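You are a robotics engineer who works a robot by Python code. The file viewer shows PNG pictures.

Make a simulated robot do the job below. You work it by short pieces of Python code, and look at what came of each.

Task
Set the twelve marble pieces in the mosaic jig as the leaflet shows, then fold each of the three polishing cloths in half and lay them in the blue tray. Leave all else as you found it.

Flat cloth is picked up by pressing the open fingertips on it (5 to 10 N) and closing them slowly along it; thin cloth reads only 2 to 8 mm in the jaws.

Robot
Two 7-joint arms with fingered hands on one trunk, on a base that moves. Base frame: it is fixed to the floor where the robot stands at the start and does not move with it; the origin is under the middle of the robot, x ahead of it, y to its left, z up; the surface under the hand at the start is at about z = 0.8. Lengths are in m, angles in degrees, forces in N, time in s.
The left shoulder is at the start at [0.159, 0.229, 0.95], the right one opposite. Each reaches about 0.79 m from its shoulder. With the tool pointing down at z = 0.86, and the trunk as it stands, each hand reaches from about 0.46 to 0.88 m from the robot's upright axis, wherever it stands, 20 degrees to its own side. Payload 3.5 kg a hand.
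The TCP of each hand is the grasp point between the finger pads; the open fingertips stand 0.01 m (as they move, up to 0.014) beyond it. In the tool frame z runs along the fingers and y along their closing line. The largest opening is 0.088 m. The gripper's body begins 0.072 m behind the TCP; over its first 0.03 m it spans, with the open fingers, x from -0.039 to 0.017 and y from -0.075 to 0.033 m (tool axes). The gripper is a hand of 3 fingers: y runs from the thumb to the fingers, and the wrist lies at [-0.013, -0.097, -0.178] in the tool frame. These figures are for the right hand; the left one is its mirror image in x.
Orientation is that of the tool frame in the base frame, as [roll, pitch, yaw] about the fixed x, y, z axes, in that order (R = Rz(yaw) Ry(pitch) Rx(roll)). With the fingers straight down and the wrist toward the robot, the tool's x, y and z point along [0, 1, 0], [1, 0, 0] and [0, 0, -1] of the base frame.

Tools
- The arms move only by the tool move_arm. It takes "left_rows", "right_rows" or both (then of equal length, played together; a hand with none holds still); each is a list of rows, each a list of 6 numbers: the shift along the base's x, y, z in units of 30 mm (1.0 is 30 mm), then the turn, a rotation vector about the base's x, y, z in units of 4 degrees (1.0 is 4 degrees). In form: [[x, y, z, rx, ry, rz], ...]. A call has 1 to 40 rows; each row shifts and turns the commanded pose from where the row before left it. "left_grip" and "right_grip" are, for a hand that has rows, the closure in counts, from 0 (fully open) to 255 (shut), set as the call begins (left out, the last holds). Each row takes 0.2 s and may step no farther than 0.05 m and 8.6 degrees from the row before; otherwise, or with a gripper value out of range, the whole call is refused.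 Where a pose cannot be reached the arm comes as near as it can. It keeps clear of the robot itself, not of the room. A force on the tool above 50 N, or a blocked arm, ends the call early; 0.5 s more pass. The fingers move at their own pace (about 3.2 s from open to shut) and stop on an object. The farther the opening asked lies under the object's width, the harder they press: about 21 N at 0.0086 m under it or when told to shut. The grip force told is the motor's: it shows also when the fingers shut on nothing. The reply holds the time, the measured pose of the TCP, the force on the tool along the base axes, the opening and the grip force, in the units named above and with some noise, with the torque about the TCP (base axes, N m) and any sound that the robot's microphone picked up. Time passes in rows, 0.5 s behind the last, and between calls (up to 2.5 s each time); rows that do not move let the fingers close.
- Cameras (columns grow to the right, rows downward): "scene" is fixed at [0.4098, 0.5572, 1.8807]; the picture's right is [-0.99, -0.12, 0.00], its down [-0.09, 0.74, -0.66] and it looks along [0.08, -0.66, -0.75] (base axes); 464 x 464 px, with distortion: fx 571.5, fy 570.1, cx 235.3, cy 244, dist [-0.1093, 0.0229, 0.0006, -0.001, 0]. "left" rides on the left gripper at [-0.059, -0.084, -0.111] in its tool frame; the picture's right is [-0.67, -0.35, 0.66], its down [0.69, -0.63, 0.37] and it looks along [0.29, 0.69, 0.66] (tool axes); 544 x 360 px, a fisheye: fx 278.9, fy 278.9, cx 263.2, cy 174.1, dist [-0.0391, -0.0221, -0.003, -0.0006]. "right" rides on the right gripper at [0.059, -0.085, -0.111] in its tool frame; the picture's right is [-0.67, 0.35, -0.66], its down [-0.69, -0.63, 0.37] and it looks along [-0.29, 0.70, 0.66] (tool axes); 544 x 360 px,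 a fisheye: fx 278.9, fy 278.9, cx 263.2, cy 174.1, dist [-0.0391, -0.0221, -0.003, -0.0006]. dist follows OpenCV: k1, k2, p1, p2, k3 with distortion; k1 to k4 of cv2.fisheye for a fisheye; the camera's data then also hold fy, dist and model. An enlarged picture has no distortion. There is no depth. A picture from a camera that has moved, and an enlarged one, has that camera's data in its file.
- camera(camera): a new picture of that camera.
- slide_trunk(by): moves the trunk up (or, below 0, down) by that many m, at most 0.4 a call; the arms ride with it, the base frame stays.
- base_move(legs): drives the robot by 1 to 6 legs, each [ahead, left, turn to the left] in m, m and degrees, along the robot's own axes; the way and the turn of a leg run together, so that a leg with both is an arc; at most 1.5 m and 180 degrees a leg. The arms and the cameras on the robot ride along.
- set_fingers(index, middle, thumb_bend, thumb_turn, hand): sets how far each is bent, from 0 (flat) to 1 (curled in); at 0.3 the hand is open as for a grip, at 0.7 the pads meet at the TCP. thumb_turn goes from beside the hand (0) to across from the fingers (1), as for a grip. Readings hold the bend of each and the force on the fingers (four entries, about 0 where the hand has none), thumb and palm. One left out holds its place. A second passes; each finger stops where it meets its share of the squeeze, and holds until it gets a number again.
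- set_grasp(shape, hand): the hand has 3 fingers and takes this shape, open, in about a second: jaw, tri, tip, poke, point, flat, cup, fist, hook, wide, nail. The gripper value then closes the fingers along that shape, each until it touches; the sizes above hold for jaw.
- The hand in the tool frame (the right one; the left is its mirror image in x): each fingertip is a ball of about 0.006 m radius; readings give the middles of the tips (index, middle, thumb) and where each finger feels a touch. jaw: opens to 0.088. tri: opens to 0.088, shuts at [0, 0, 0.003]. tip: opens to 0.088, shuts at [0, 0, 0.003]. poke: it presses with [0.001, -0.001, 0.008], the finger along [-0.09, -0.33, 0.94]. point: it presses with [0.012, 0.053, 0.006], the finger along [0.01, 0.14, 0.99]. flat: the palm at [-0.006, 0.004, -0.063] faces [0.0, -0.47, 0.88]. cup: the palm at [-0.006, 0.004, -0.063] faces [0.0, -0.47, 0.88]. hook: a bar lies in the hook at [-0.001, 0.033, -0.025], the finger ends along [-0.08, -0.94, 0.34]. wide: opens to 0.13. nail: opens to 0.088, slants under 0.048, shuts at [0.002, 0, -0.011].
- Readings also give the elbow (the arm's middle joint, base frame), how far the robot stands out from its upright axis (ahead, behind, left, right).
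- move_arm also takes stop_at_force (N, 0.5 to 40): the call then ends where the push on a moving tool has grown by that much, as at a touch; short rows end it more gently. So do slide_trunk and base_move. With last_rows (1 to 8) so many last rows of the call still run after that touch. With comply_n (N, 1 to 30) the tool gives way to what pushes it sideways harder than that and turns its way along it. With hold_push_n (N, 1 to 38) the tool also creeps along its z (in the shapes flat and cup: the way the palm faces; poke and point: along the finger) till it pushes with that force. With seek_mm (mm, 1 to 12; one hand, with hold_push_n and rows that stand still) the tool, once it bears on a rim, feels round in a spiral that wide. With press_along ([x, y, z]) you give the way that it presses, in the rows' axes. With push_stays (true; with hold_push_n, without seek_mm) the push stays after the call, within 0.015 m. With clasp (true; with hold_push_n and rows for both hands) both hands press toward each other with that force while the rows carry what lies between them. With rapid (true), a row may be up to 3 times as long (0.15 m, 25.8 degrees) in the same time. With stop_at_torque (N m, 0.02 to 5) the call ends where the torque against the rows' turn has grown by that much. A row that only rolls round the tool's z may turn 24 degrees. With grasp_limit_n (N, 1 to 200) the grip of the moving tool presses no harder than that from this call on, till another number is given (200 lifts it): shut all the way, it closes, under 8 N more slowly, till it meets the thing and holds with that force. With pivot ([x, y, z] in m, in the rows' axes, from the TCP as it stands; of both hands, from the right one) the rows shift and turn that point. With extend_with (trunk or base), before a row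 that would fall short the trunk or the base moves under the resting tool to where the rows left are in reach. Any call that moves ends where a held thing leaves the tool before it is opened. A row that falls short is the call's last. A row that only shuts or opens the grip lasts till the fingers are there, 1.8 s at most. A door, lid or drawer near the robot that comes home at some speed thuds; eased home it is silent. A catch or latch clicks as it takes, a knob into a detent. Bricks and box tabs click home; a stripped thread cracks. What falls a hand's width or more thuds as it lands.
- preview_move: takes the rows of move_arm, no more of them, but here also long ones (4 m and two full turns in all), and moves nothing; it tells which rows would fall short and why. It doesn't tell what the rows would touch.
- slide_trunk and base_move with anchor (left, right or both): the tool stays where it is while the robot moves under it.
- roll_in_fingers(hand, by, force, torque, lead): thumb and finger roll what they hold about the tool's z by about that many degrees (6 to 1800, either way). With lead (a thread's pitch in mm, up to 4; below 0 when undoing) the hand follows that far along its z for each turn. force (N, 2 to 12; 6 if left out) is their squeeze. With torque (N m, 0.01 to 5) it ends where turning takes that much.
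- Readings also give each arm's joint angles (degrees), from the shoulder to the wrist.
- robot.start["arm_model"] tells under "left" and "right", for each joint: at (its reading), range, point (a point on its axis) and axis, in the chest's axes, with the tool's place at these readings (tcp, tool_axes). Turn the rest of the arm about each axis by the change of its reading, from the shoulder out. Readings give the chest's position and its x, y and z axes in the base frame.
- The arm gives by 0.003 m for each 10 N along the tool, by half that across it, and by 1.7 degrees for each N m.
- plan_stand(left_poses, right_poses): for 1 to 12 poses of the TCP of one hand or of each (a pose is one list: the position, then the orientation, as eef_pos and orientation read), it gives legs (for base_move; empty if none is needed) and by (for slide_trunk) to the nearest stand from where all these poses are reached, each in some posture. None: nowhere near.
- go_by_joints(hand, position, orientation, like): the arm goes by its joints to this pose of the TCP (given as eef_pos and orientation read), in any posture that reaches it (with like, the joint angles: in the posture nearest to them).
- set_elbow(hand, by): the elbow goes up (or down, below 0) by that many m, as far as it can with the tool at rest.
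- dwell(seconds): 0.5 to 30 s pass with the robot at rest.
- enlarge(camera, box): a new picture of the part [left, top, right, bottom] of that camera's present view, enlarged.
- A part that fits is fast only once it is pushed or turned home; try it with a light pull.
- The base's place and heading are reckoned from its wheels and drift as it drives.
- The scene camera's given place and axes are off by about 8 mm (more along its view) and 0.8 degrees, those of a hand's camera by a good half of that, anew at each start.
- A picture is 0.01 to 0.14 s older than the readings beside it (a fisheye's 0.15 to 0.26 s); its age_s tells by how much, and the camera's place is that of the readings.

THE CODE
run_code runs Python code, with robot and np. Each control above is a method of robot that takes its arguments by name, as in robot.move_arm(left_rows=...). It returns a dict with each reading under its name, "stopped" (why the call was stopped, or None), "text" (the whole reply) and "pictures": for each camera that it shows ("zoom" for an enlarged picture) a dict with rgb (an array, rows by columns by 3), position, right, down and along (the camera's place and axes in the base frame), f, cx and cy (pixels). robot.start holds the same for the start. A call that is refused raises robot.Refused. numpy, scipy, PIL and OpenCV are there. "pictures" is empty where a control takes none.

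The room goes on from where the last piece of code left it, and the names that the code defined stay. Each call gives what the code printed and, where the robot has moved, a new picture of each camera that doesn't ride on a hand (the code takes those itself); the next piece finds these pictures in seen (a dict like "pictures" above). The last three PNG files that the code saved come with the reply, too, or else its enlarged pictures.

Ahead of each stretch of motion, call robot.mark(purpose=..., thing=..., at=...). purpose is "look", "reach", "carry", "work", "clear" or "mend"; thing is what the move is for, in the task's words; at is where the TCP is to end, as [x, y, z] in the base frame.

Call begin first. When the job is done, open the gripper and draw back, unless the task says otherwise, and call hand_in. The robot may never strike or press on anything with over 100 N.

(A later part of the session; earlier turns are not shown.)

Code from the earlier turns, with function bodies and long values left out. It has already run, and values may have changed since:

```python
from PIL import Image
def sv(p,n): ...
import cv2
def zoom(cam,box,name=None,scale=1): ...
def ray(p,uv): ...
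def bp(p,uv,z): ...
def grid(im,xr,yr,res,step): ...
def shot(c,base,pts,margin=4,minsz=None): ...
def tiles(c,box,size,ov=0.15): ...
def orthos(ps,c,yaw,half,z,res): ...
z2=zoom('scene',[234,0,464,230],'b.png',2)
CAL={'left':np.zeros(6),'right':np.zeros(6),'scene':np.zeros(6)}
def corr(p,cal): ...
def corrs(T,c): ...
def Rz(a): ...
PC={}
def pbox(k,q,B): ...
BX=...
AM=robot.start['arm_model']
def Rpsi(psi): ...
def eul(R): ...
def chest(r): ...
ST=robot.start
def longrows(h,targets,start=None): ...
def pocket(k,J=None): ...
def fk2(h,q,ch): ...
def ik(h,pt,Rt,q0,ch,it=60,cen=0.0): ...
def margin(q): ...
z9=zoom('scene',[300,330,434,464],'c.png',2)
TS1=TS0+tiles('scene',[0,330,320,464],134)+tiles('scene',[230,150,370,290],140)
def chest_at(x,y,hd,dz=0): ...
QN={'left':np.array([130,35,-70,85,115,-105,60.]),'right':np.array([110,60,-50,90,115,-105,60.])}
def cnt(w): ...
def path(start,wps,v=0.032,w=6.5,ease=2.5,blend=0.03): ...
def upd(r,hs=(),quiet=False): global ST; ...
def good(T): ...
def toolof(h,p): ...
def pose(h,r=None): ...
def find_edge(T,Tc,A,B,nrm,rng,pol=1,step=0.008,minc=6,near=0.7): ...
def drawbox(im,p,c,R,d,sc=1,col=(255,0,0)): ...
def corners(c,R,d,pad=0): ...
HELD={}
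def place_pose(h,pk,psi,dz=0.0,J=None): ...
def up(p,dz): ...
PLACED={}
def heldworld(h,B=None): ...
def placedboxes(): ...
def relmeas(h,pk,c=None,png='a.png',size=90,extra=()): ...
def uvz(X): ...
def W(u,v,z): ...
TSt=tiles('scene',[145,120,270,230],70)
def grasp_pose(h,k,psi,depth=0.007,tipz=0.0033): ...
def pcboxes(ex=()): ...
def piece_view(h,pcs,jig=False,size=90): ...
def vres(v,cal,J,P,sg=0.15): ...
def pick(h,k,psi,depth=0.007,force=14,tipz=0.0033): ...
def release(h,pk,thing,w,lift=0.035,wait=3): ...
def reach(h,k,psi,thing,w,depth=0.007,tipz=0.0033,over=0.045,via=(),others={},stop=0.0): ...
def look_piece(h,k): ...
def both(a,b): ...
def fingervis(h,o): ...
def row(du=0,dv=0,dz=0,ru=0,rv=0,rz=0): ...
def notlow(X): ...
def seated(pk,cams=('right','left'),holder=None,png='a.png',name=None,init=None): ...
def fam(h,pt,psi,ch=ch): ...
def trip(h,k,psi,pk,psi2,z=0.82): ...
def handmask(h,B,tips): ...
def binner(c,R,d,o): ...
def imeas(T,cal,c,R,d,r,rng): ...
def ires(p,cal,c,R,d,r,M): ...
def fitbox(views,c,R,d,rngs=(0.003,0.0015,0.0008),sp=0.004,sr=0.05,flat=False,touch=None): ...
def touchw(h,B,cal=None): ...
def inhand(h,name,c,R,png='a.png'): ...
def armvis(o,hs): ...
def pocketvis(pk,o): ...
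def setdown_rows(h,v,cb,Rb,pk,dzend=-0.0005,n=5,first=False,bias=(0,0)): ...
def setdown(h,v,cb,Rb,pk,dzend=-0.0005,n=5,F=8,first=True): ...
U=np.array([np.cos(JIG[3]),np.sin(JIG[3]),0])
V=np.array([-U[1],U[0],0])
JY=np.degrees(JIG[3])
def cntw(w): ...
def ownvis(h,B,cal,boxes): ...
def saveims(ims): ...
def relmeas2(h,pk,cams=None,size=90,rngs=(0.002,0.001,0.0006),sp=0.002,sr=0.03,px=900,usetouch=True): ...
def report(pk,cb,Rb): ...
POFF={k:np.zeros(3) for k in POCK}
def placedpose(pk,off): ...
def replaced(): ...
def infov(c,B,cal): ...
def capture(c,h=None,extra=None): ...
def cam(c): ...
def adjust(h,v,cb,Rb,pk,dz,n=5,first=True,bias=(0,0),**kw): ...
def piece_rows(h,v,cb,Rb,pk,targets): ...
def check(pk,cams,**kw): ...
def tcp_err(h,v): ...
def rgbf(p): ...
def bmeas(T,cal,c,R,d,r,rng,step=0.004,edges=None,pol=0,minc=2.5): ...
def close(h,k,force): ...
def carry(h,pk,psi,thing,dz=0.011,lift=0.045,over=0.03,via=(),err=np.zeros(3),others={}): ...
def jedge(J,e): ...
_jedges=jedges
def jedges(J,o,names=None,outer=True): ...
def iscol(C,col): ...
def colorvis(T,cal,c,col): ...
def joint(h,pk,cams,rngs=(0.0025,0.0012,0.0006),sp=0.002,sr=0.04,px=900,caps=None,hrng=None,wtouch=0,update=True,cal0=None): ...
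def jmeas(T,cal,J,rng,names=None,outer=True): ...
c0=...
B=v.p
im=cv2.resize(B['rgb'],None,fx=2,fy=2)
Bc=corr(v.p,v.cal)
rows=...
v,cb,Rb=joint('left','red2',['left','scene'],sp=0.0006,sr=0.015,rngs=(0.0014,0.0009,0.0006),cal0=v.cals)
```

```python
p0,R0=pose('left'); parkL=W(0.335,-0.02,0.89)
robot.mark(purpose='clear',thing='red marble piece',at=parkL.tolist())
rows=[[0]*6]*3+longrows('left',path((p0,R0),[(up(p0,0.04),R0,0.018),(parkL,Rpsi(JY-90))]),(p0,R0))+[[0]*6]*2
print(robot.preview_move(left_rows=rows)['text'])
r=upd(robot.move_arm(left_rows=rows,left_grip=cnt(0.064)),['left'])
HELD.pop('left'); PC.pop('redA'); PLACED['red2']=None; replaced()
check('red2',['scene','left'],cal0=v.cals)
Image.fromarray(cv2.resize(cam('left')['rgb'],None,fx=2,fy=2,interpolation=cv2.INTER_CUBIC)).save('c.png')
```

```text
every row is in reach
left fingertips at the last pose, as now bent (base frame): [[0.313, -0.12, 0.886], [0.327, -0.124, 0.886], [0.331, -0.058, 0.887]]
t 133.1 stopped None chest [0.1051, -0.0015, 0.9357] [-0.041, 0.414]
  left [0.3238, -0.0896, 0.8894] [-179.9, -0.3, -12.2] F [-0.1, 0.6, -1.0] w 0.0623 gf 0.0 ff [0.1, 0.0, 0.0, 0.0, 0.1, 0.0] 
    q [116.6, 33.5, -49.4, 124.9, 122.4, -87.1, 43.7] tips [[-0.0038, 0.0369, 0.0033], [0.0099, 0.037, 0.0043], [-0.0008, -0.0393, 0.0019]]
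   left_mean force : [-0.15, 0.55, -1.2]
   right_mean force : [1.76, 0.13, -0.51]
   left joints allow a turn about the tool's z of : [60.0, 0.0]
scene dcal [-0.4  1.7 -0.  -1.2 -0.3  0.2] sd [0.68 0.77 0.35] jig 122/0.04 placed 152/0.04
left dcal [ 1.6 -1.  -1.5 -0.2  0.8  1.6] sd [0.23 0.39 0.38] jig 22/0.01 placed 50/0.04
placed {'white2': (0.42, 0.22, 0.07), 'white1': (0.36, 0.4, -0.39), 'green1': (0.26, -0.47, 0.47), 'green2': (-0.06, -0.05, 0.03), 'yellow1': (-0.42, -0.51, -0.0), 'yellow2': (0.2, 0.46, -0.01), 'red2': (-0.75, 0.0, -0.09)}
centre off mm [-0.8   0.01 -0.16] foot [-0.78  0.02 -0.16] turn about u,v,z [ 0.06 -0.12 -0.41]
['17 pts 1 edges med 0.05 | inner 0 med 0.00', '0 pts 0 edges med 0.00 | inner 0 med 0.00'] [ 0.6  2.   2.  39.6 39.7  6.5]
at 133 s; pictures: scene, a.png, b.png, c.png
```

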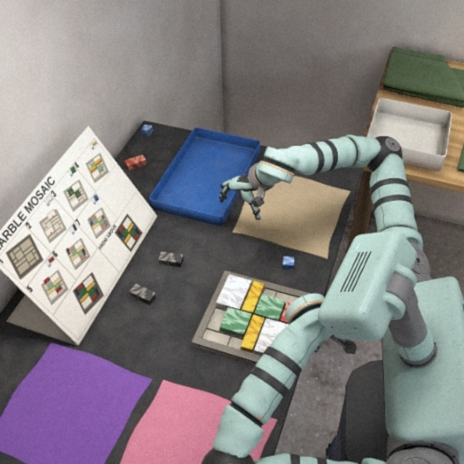

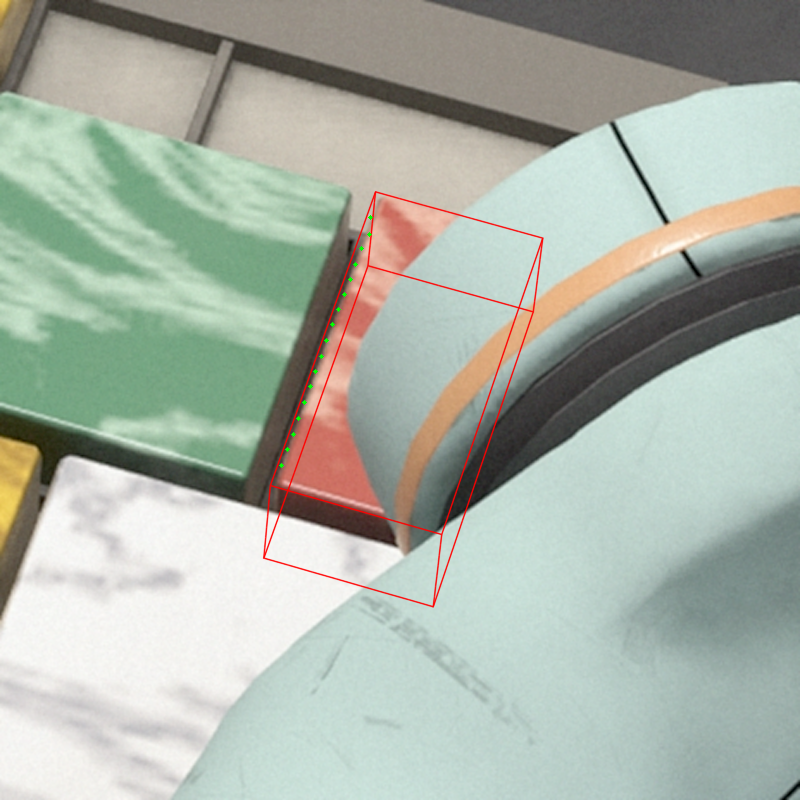

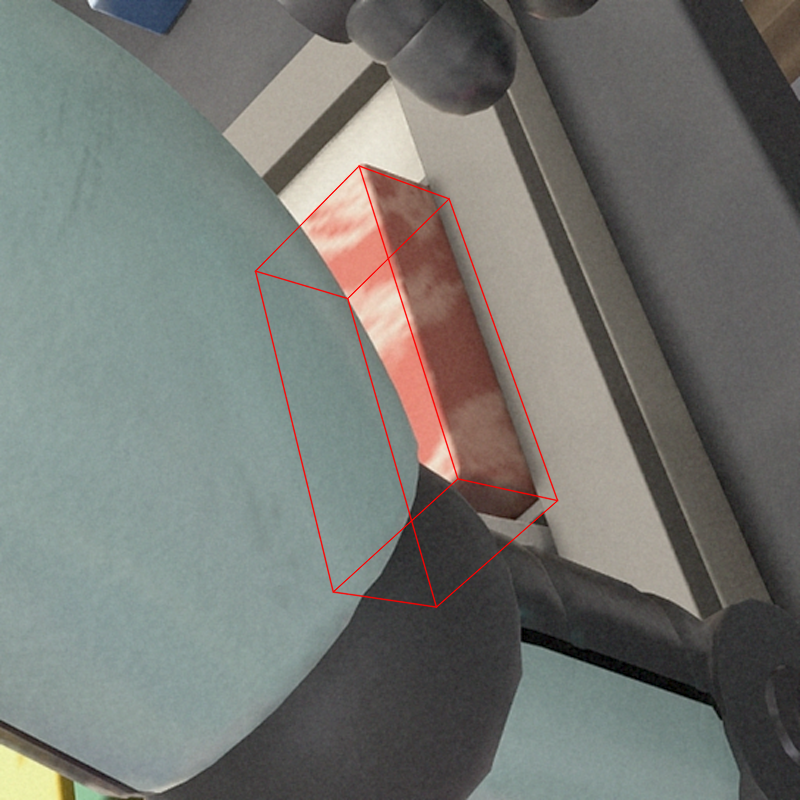

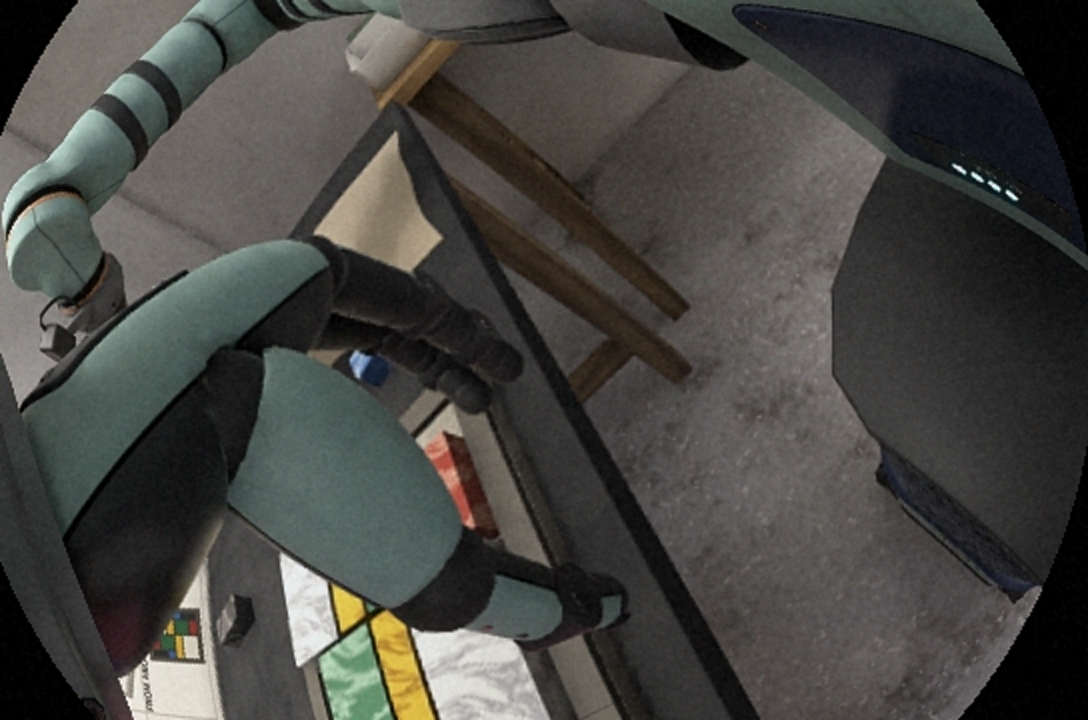

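```python
POFF['red2']=np.array([-0.0006,0,0]); replaced()
za=corr(zoom('left',[200,40,360,200],'a.png',2),CAL['left'])
zb=corr(zoom('left',[330,0,480,150],'b.png',2),CAL['left'])
S=cam('scene'); Tf=good(tiles('scene',[115,112,170,178],70))
PC['redB']=np.r_[W(0.975,-0.458,0)[:2],np.radians(37.5)]; PC['blueB']=np.r_[W(1.012,-0.612,0)[:2],np.radians(3)]
for k in('redB','blueB'):
    c,R,d,_=pbox(k,PC[k],BX); T=[shot('scene',corr(S,CAL['scene']),corners(c,R,d,0.02),minsz=40)]
    z=corr(T[0],CAL['scene']); m=T[0]['rgb'].astype(int); mask=(m[...,0]-m[...,1]>25) if k=='redB' else (m[...,2]-m[...,0]>25)
    yy,xx=np.nonzero(mask); c=bp(z,[(xx.min()+xx.max())/2,(yy.min()+yy.max())/2],c[2])[0]
    c,R,Ms,info,sd=fitbox([(T,CAL['scene'],None)],c,R,d,flat=0.0002,sr=0.1); PC[k]=np.r_[c[:2],np.radians(eul(R)[2])]
    print(k,uvz(c).round(4),eul(R).round(1),info)
    im=cv2.resize(z['rgb'],(600,600)); drawbox(im,z,c,R,d,600/464); globals()['im_'+k]=im
Image.fromarray(np.hstack([im_redB,im_blueB])).save('c.png')
```

```text
redB [ 0.9834 -0.4597  0.8102] [ 0.3  0.  35.7] ['56 pts 6 edges med 0.08 | inner 17 med 0.36']
blueB [ 1.0182 -0.6113  0.8103] [ 0.2 -0.  -5.2] ['36 pts 6 edges med 0.07 | inner 11 med 0.43']
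at 133 s; pictures: a.png, b.png, c.png
```

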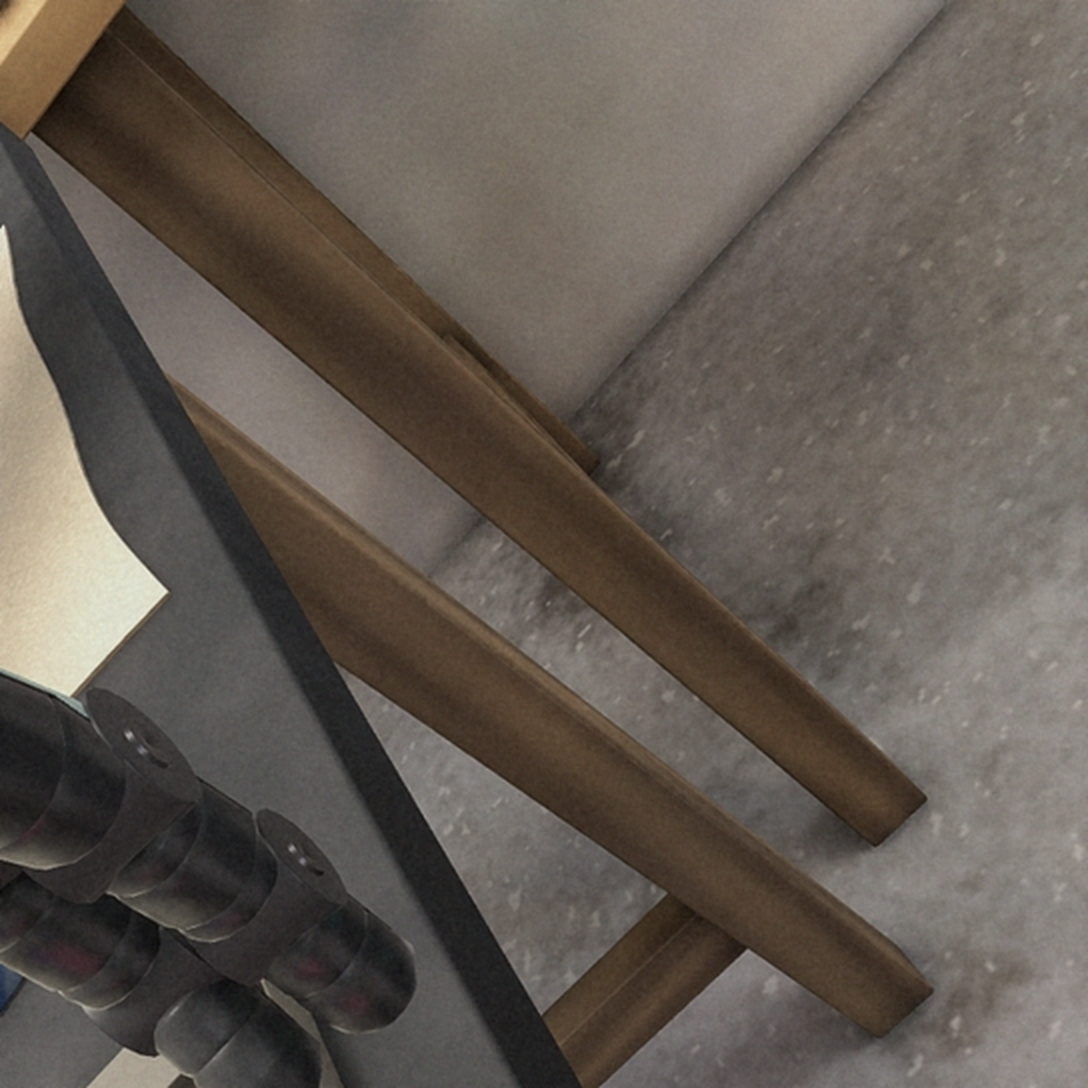

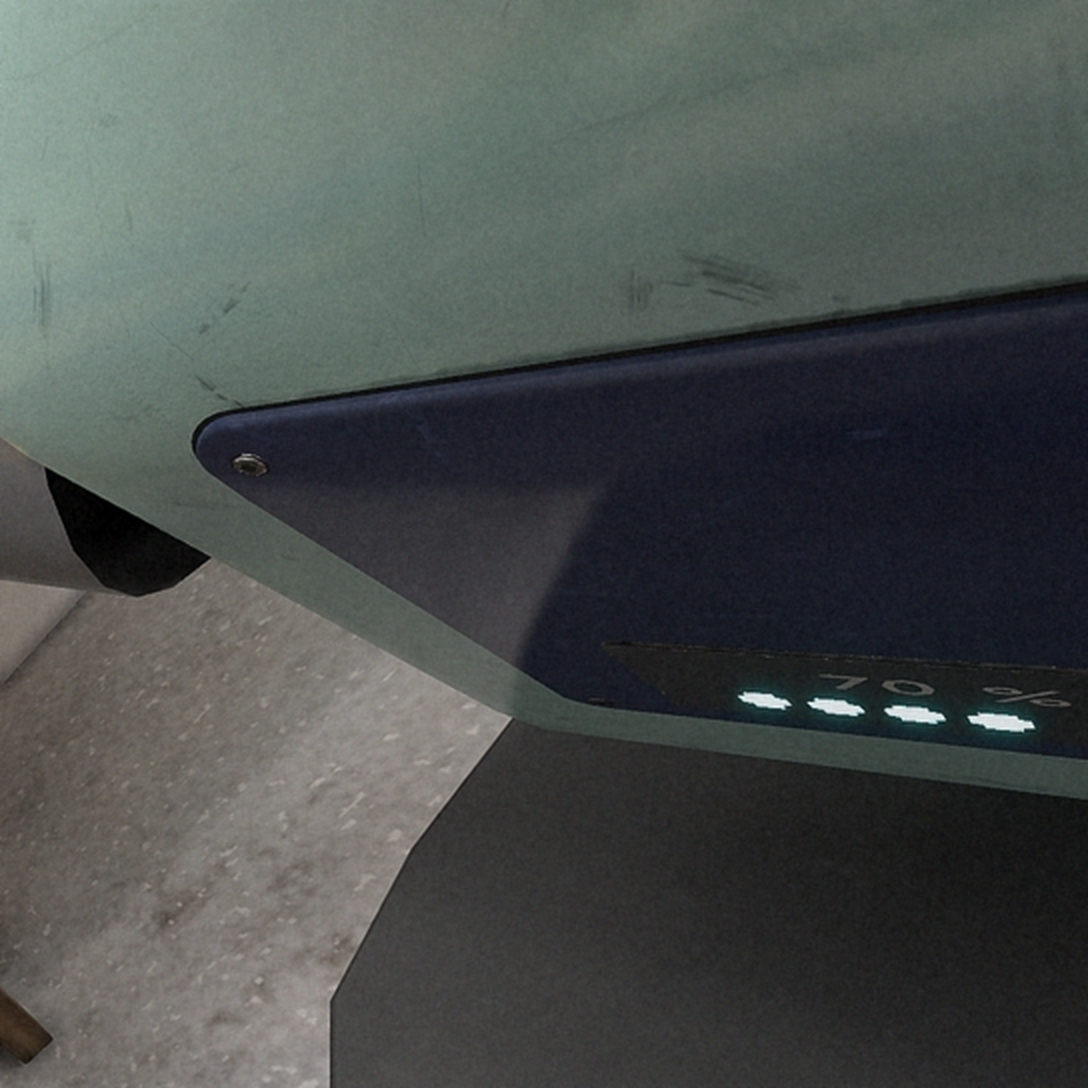

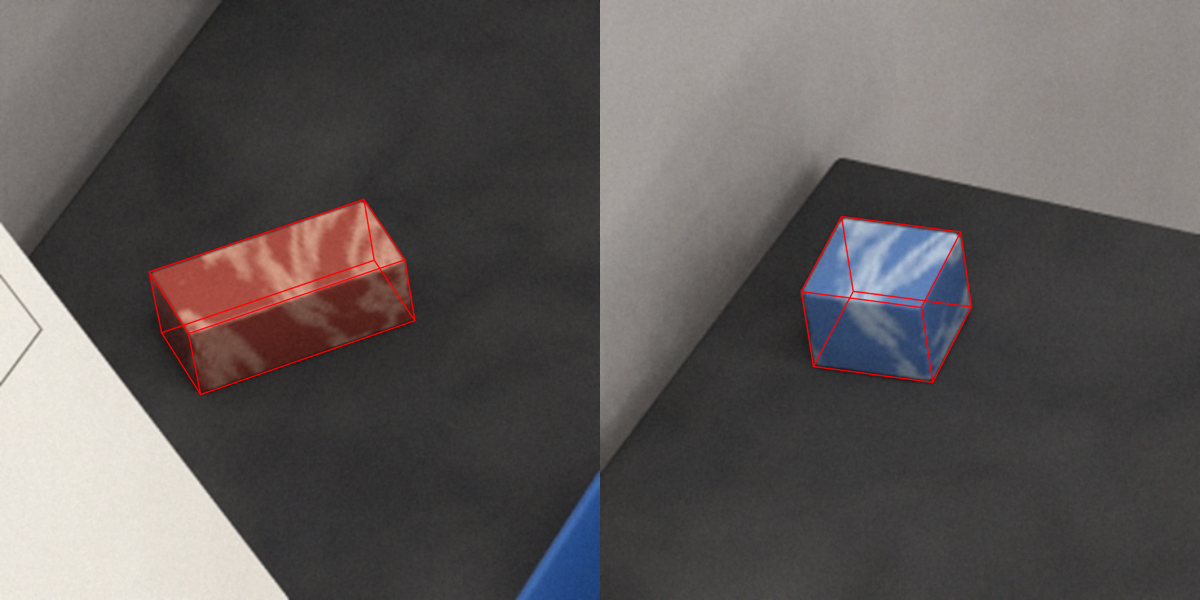

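```python
print('table leg foot',uvz(bp(za,np.array([[934,991],[880,1038]])/2,0.0)).round(3).tolist(),'side leg',uvz(bp(za,np.array([[928,798],[876,846]])/2,0.0)).round(3).tolist())
def hit(p,uv,n,d0):
    d=ray(p,np.array(uv,float))[0]; o=p['position']; return o+d*(d0-o@n)/(d@n)
print('table underside',uvz(hit(za,[583/2,1088/2],U,0.356)),uvz(hit(za,[543/2,1088/2],U,0.356)))
# chest: its front edge from the scene picture and from the left camera
cp,cR=chest(ST); oc=zb['position']
for dx in(0.07,0.08,0.09,0.1):
    X=hit(zb,[255,358],cR[:,0],cp@cR[:,0]+dx); X2=hit(zb,[100,222],cR[:,0],cp@cR[:,0]+dx); print(dx,'low corner',X.round(3),(cR.T@(X-cp)).round(3),'panel corner',(cR.T@(X2-cp)).round(3))
print('scene: chest edge',[bp(corr(z9,CAL['scene']),[[278,30],[293,330]],z).round(3).tolist() for z in(0.95,1.0)])
print('wall corner',uvz(bp(corr(z2,CAL['scene']),np.array([[555,830]])/2,0.0)))
S=cam('scene'); zc=corr(zoom('scene',[190,20,260,140],'a.png',1.5),CAL['scene']); print(uvz(hit(corr(S,CAL['scene']),[222,100],V,-1.39)))
```

```text
table leg foot [[0.393, -0.59, 0.0], [0.442, -0.591, 0.0]] side leg [[0.307, -0.716, 0.0], [0.357, -0.716, 0.0]]
table underside [ 0.356      -0.1095129   0.78357263] [ 0.356      -0.10264422  0.79894866]
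0.07 low corner [ 0.036 -0.197  0.633] [ 0.07  -0.196 -0.302] panel corner [ 0.07  -0.154 -0.036]
0.08 low corner [ 0.074 -0.168  0.687] [ 0.08  -0.167 -0.237] panel corner [ 0.08  -0.131 -0.011]
0.09 low corner [ 0.111 -0.139  0.741] [ 0.09  -0.138 -0.172] panel corner [ 0.09  -0.108  0.013]
0.1 low corner [ 0.148 -0.11   0.795] [ 0.1   -0.108 -0.108] panel corner [ 0.1   -0.085  0.038]
scene: chest edge [[[0.208, -0.05, 0.95], [0.209, 0.131, 0.95]], [[0.219, -0.017, 1.0], [0.219, 0.154, 1.0]]]
wall corner [[ 0.30202611 -1.37400883  0.        ]]
[ 1.0711469  -1.39        0.40255786]
at 133 s; pictures: a.png
```

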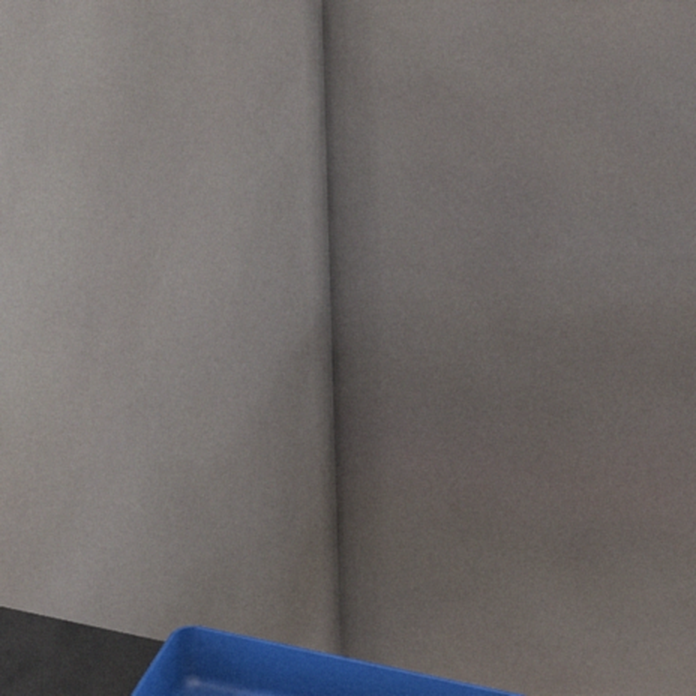

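```python
def stand(u,v,h,dz=0):
    X=W(u,v,0); return chest_at(X[0],X[1],JY+h,dz)
QF={'A':[np.array([128,53,-97,60,-125,74,-135.]),np.array([130,60,-100,100,-130,100,-110.])],'B':[np.array([115,55,-70,50,110,-100,60.]),np.array([120,80,-70,120,110,-100,100.]),np.array([105,55,-40,50,120,-120,0.])]}
def famik(h,pt,R,ch,f):
    best=None
    for q0 in (QF[f] if h=='right' else [QN['left']+[0,0,0,0,0,0,d] for d in(-60,0,80)]):
        q,e,P=ik(h,np.array(pt,float),R,q0,ch,it=60,cen=0.5)
        if e<1e-3 and (h=='left' or (q[5]>0)==(f=='A')) and (best is None or margin(q)>margin(best)): best=q
    return best
def fm(q): return '--' if q is None else '%d(e%d,j7 %d)'%(margin(q),q[3],q[6])
for st in[(0.12,-0.42,20),(0.125,-0.42,25),(0.12,-0.40,30),(0.11,-0.42,35)]:
    ch=stand(*st); print(st)
    for f in 'AB':
        print('  ',f,'blue',fm(famik('right',[*PC['blueB'][:2],.818],Rpsi(-5.2),ch,f)),'red short',fm(famik('right',[*PC['redB'][:2],.82],Rpsi(-54.3),ch,f)),'red long',fm(famik('right',[*PC['redB'][:2],.82],Rpsi(35.7),ch,f)),
          'set-down',fm(famik('right',W(0.70,-0.24,.818),Rpsi(JY),ch,f)),fm(famik('right',W(0.70,-0.24,.818),Rpsi(JY+45),ch,f)),fm(famik('right',W(0.70,-0.24,.818),Rpsi(JY+90),ch,f)))
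```

```text
(0.12, -0.42, 20)
   A blue -- red short 32(e34,j7 -127) red long -- set-down 27(e102,j7 -98) 34(e108,j7 -132) --
   B blue 38(e40,j7 30) red short 32(e34,j7 110) red long 35(e37,j7 -1) set-down 31(e102,j7 140) 35(e108,j7 83) 48(e95,j7 21)
(0.125, -0.42, 25)
   A blue -- red short 35(e50,j7 -120) red long -- set-down 27(e109,j7 -96) 28(e115,j7 -130) --
   B blue 48(e50,j7 33) red short 49(e51,j7 119) red long 48(e50,j7 4) set-down 27(e109,j7 144) 28(e115,j7 87) 41(e102,j7 24)
(0.12, -0.4, 30)
   A blue -- red short 35(e59,j7 -119) red long -- set-down 25(e118,j7 -97) 20(e123,j7 -133) --
   B blue 47(e49,j7 27) red short 52(e59,j7 119) red long 51(e53,j7 1) set-down 25(e118,j7 146) 21(e122,j7 86) 34(e109,j7 23)
(0.11, -0.42, 35)
   A blue -- red short 34(e59,j7 -120) red long -- set-down 25(e118,j7 -98) 20(e123,j7 -134) --
   B blue 47(e49,j7 25) red short 53(e59,j7 118) red long 50(e52,j7 2) set-down 25(e118,j7 146) 21(e122,j7 86) 34(e109,j7 22)
at 133 s; pictures: none, as the robot has not moved
```

```python
QF['B']+=[np.array([120,60,-70,100,110,-140,-50.])]
def A_(k): return np.degrees(PC[k][2])
for st in[(0.12,-0.42,22),(0.12,-0.42,18),(0.125,-0.44,22),(0.12,-0.42,28)]:
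    ch=stand(*st); print(st,'shoulders',[uvz(fk2(h,AM[h]['at'],ch)[2][1]).round(2) for h in('left','right')])
    for nm,h,pt,psi in[('blueB','right',[*PC['blueB'][:2],.818],A_('blueB')),('redB','right',[*PC['redB'][:2],.818],A_('redB')),('red1','right',up(pocket('red1'),.025),JY+90),
        ('blackA','left',[*PC['blackA'][:2],.818],A_('blackA')),('black1','left',up(pocket('black1'),.02),JY),
        ('blackB','right',[*PC['blackB'][:2],.818],A_('blackB')),('black2@180','right',up(pocket('black2'),.02),JY+180),('blackB@90','right',[*PC['blackB'][:2],.818],A_('blackB')+90),('black2@90','right',up(pocket('black2'),.025),JY+90),
        ('blue1','right',up(pocket('blue1'),.025),JY+90),('blue2','right',up(pocket('blue2'),.025),JY+90),('blue1 L','left',up(pocket('blue1'),.025),JY-90),
        ('blueA@90','right',[*PC['blueA'][:2],.82],A_('blueA')+90),('blueA@180','right',[*PC['blueA'][:2],.82],A_('blueA')+180),('blueA L-90','left',[*PC['blueA'][:2],.82],A_('blueA')-90)]:
        q=famik(h,pt,Rpsi(psi),ch,'B'); print('  %s %s'%(nm,fm(q)),end=';')
    print()
```

```text
(0.12, -0.42, 22) shoulders [array([ 0.18, -0.15,  0.95]), array([ 0.36, -0.58,  0.93])]
  blueB 41(e43,j7 31);  redB 39(e41,j7 0);  red1 41(e74,j7 36);  blackA 67(e76,j7 37);  black1 20(e123,j7 56);  blackB 46(e82,j7 120);  black2@180 10(e78,j7 -20);  blackB@90 52(e67,j7 3);  black2@90 27(e116,j7 75);  blue1 30(e67,j7 40);  blue2 31(e112,j7 66);  blue1 L --;  blueA@90 9(e134,j7 56);  blueA@180 --;  blueA L-90 8(e135,j7 20);
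(0.12, -0.42, 18) shoulders [array([ 0.2 , -0.15,  0.95]), array([ 0.35, -0.59,  0.93])]
  blueB 34(e36,j7 28);  redB 29(e31,j7 -4);  red1 33(e66,j7 31);  blackA 62(e81,j7 39);  black1 17(e126,j7 53);  blackB 46(e75,j7 116);  black2@180 10(e71,j7 -22);  blackB@90 46(e59,j7 -1);  black2@90 32(e111,j7 71);  blue1 24(e58,j7 34);  blue2 36(e107,j7 62);  blue1 L --;  blueA@90 14(e129,j7 52);  blueA@180 --;  blueA L-90 4(e139,j7 22);
(0.125, -0.44, 22) shoulders [array([ 0.19, -0.17,  0.95]), array([ 0.36, -0.6 ,  0.93])]
  blueB 46(e48,j7 36);  redB 42(e44,j7 3);  red1 36(e68,j7 34);  blackA 66(e75,j7 34);  black1 22(e121,j7 50);  blackB 46(e77,j7 119);  black2@180 12(e72,j7 -21);  blackB@90 51(e63,j7 1);  black2@90 32(e111,j7 74);  blue1 26(e59,j7 37);  blue2 35(e108,j7 65);  blue1 L --;  blueA@90 13(e130,j7 56);  blueA@180 --;  blueA L-90 7(e136,j7 17);
(0.12, -0.42, 28) shoulders [array([ 0.15, -0.14,  0.95]), array([ 0.37, -0.55,  0.93])]
  blueB 48(e50,j7 31);  redB 49(e51,j7 3);  red1 52(e84,j7 42);  blackA 63(e66,j7 32);  black1 25(e118,j7 58);  blackB 45(e91,j7 125);  black2@180 11(e87,j7 -18);  blackB@90 49(e77,j7 8);  black2@90 21(e122,j7 80);  blue1 41(e78,j7 47);  blue2 24(e119,j7 71);  blue1 L --;  blueA@90 3(e140,j7 60);  blueA@180 --;  blueA L-90 14(e129,j7 18);
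at 133 s; pictures: none, as the robot has not moved
```

```python
ch=chest(ST); q0=np.array(ST['right_joint angles']); print(q0)
pts=np.array([[0,.06,0.005],[0,-.06,0.005],[0.07,-0.095,-0.11],[0,0,0.01]])
for pt,psi in[([0.56,-0.40,0.98],30),([0.60,-0.38,0.98],40),([0.58,-0.36,1.0],20),([0.55,-0.40,1.0],60)]:
  for seed in([140,100,-95,110,130,-100,100.],[120,100,-60,110,120,-100,60.]):
    q1,e,P=ik('right',np.array(pt),Rpsi(psi),seed,ch,cen=0.5)
    tr=[fk2('right',q0+(q1-q0)*t,ch) for t in np.linspace(0,1,30)]
    X=np.array([p+pts@R.T for p,R,_,_ in tr]); T_=np.array([t[0] for t in tr])
    print(pt,psi,q1.round(),round(e,4),'low',X[...,2].min().round(3),'u max',(X@U).max().round(2),'tcp box',T_.min(0).round(2),T_.max(0).round(2))
```

```text
[ 148.4  114.6 -102.8  120.8 -135.1  102.7 -147.4]
[0.56, -0.4, 0.98] 30 [119. 107. -65.  93. 144. -95.  17.] 0.0 low 0.891 u max 0.79 tcp box [ 0.53 -0.48  0.9 ] [ 0.67 -0.24  1.21]
[0.56, -0.4, 0.98] 30 [112. 107. -58.  92. 144. -95.  18.] 0.0 low 0.891 u max 0.79 tcp box [ 0.53 -0.48  0.9 ] [ 0.67 -0.24  1.22]
[0.6, -0.38, 0.98] 40 [ 104.   95.  -45.   81.  145. -104.   13.] 0.0 low 0.891 u max 0.83 tcp box [ 0.53 -0.47  0.9 ] [ 0.71 -0.23  1.24]
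[0.6, -0.38, 0.98] 40 [  95.   91.  -31.   80.  143. -110.   18.] 0.0 low 0.891 u max 0.83 tcp box [ 0.53 -0.47  0.9 ] [ 0.71 -0.22  1.26]
[0.58, -0.36, 1.0] 20 [118. 100. -57.  95. 135. -99.  39.] 0.0 low 0.891 u max 0.79 tcp box [ 0.53 -0.43  0.9 ] [ 0.68 -0.22  1.24]
[0.58, -0.36, 1.0] 20 [ 113.   99.  -51.   94.  135. -101.   40.] 0.0 low 0.891 u max 0.79 tcp box [ 0.53 -0.43  0.9 ] [ 0.68 -0.22  1.24]
[0.55, -0.4, 1.0] 60 [  88.   88.  -13.   75.  164. -137.   17.] 0.0029 low 0.891 u max 0.82 tcp box [ 0.53 -0.49  0.9 ] [ 0.69 -0.22  1.3 ]
[0.55, -0.4, 1.0] 60 [  88.   89.  -13.   75.  164. -136.   16.] 0.0029 low 0.891 u max 0.82 tcp box [ 0.53 -0.49  0.9 ] [ 0.69 -0.22  1.3 ]
at 133 s; pictures: none, as the robot has not moved
```

```python
tgt=[0.56,-0.40,0.98]; q1,e,P=ik('right',np.array(tgt),Rpsi(25),[140,100,-95,110,130,-100,100.],ch,cen=0.5); print(q1.round())
robot.mark(purpose='reach',thing='red marble piece',at=[*map(float,PC['redB'][:2]),0.82])
r=upd(robot.go_by_joints(hand='right',position=tgt,orientation=[180,0,115],like=q1.tolist()),['right','left']); print(r['stands out'],r['right_elbow'])
```

```text
[119. 108. -65.  95. 141. -94.  23.]
t 138.0 stopped None chest [0.1053, -0.0015, 0.9354] [-0.041, 0.414]
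  right [0.5599, -0.3996, 0.9802] [-179.9, -0.1, 115.1] F [0.8, 1.0, -1.0] w 0.0941 gf 0.1 ff [0.0, 0.0, 0.0, 0.1, 0.0, 0.1] 
    q [108.8, 107.5, -53.6, 94.6, 141.0, -94.7, 24.2] tips [[0.0038, 0.0518, 0.0007], [-0.0087, 0.053, 0.0009], [-0.0002, -0.0533, 0.0]]
  left [0.3239, -0.0895, 0.8894] [-179.9, -0.3, -12.2] F [1.1, 1.0, 0.9] w 0.0623 gf 0.0 ff [0.0, 0.0, 0.0, 0.0, 0.0, 0.0] 
    q [116.0, 32.9, -48.6, 124.9, 122.5, -88.3, 44.3] tips [[-0.0038, 0.0369, 0.0033], [0.0099, 0.037, 0.0043], [-0.0008, -0.0393, 0.0019]]
[0.63, 0.25, 0.32, 0.58] [0.226, -0.514, 1.028]
at 138 s; pictures: scene
```

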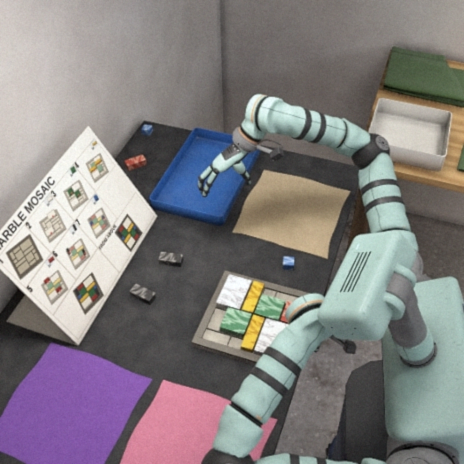

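```python
S2=(0.12,-0.425,22); B2=W(S2[0],S2[1],0); h2=JY+S2[2]; x0,y0,h0=ST['robot x, y, heading']
def eq(X,psi): return (Rz(np.radians(h0-h2))@(np.array(X)-B2)+[x0,y0,0],Rpsi(psi+h0-h2))
def prev2(L,Rr):
    n=max(len(L),len(Rr)); L=L+[L[-1]]*(n-len(L)); Rr=Rr+[Rr[-1]]*(n-len(Rr))
    print([l for l in robot.preview_move(left_rows=longrows('left',L),right_rows=longrows('right',Rr))['text'].split('\n') if 'fingertips' not in l])
pk_=eq(W(0.58,0.19,0.92),JY-25); P=lambda k,z:[*PC[k][:2],z]
prev2([eq(W(0.56,-0.1,0.92),JY-60),pk_],[eq(P('redB',.90),A_('redB')),eq(P('redB',.82),A_('redB')),eq(P('redB',.90),A_('redB')),eq(W(.75,-.35,.9),JY+70),eq(up(pocket('red1'),.07),JY+90),eq(up(pocket('red1'),.025),JY+90)])
prev2([eq(W(0.56,-0.1,0.92),JY-60),pk_],[eq(W(.8,-.5,.92),JY+45),eq(P('blackB',.88),A_('blackB')),eq(P('blackB',.82),A_('blackB')),eq(P('blackB',.88),A_('blackB')),eq(W(.6,-.15,.88),JY+90),eq(up(pocket('black2'),.06),JY+180),eq(up(pocket('black2'),.018),JY+180)])
prev2([eq(W(0.56,-0.1,0.92),JY-60),eq(P('blackA',.88),A_('blackA')),eq(P('blackA',.82),A_('blackA')),eq(up(pocket('black1'),.07),JY),eq(up(pocket('black1'),.018),JY)],[eq(W(.75,-.55,.92),JY+45)])
prev2([eq(W(0.56,-0.1,0.92),JY-60),pk_],[eq(P('blueB',.90),A_('blueB')),eq(P('blueB',.82),A_('blueB')),eq(P('blueB',.90),A_('blueB')),eq(W(.75,-.35,.9),JY+60),eq(up(pocket('blue1'),.07),JY+90),eq(up(pocket('blue1'),.025),JY+90),eq(P('blueA',.88),A_('blueA')+90),eq(P('blueA',.82),A_('blueA')+90),eq(up(pocket('blue2'),.07),JY+90),eq(up(pocket('blue2'),.025),JY+90)])
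```

```text
['every row is in reach']
['every row is in reach']
['every row is in reach']
["right hand would fall short: row 5 (row 5: the arm would meet the robot's body; short by 0.008 m and 1.0 degrees; the last pose is in reach with the trunk moved by 0.05 m; with extend_with the robot looks for a place from which the rows are in reach)"]
at 138 s; pictures: scene
```

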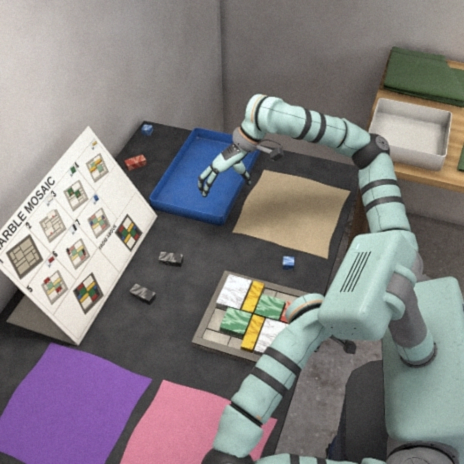

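```python
def leg_to(X,hd):
    x0,y0,h0=ST['robot x, y, heading']; th=hd-h0; d=Rz(-np.radians(h0+th/2))@(np.r_[X[:2],0]-[x0,y0,0]); k=1 if abs(th)<0.1 else np.radians(th/2)/np.sin(np.radians(th/2))
    return [float(d[0]*k),float(d[1]*k),float(th)]
lg=leg_to(B2,h2); print(lg,B2,h2)
robot.mark(purpose='reach',thing='red marble piece',at=[*map(float,PC['redB'][:2]),0.82])
r=upd(robot.base_move(legs=[lg]),['right','left']); print(r['robot x, y, heading'],r['text'][-300:])
sv(cam('left'),'a.png'); sv(cam('right'),'b.png')
```

```text
[-0.009030043756018312, -0.4420589065888071, 9.683298805808835] [ 0.02734839 -0.44076872  0.        ] 9.783298805808835
t 140.8 stopped None chest [0.1301, -0.4293, 0.9354] [-0.041, 0.414]
  right [0.6449, -0.7455, 0.9807] [-179.8, 0.0, 124.8] F [1.3, -1.8, -0.9] w 0.0941 gf 0.1 ff [0.0, 0.1, 0.0, 0.1, 0.0, 0.0] 
    q [108.9, 107.4, -53.5, 94.6, 140.9, -94.8, 24.3] tips [[0.0038, 0.0518, 0.0007], [-0.0087, 0.053, 0.0009], [-0.0002, -0.0533, 0.0]]
  left [0.3603, -0.4792, 0.8895] [-180.0, -0.3, -2.6] F [0.1, 0.1, -1.0] w 0.0623 gf 0.2 ff [0.1, 0.0, 0.1, 0.0, 0.0, 0.0] 
    q [115.9, 33.0, -48.5, 125.0, 122.6, -88.3, 44.2] tips [[-0.0038, 0.0369, 0.0033], [0.0099, 0.037, 0.0043], [-0.0008, -0.0393, 0.0019]]
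[0.0275, -0.4464, 9.4] .3]
right_elbow: [0.335, -0.915, 1.028]
trunk travel left (down, up): [-0.041, 0.414]
robot x, y, heading: [0.0275, -0.4464, 9.4]
stands out: [0.63, 0.25, 0.32, 0.58]
chest position: [0.1301, -0.4293, 0.9354]
chest axes: [[0.8867, 0.1502, -0.4373], [-0.1669, 0.986, 0.0003], [0.4312, 0.0727, 0.8993]]
at 141 s; pictures: scene, a.png, b.png
```

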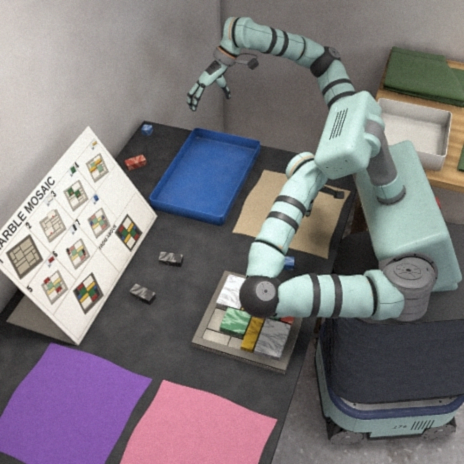

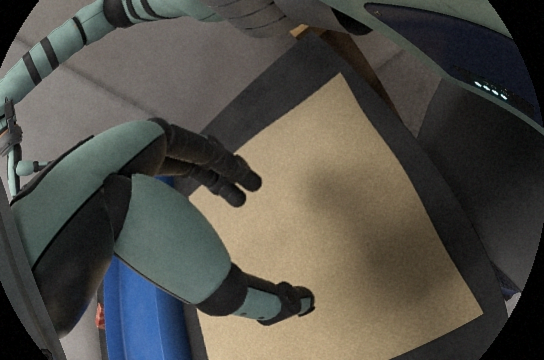

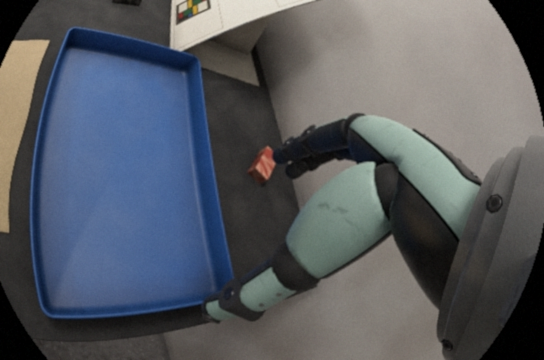

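```python
O=np.zeros(3)
def uvz(X): X=np.array(X)-O; return np.stack([X@U,X@V,X[...,2]],-1)
def W(u,v,z): return O+u*U+v*V+[0,0,z]
TR=good(tiles('right',[0,0,330,350],110)); TL=good(tiles('left',[190,20,520,360],110))
Image.fromarray(grid(orthos(corrs(TR,'right'),W(.8,-.5,0),JY,(0.25,0.22),BX[3]+0.04,0.0005),(.55,1.05),(-.72,-.28),0.0005,0.05)).save('a.png')
Image.fromarray(grid(orthos(corrs(TL,'left'),W(.5,-.5,0),JY,(0.2,0.22),BX[3],0.0005),(.3,.7),(-.72,-.28),0.0005,0.05)).save('b.png')
Image.fromarray(grid(orthos(corrs(TS1+TSt,'scene'),W(.5,-.5,0),JY,(0.2,0.22),BX[3],0.0005),(.3,.7),(-.72,-.28),0.0005,0.05)).save('c.png')
```

```text
at 141 s; pictures: a.png, b.png, c.png
```

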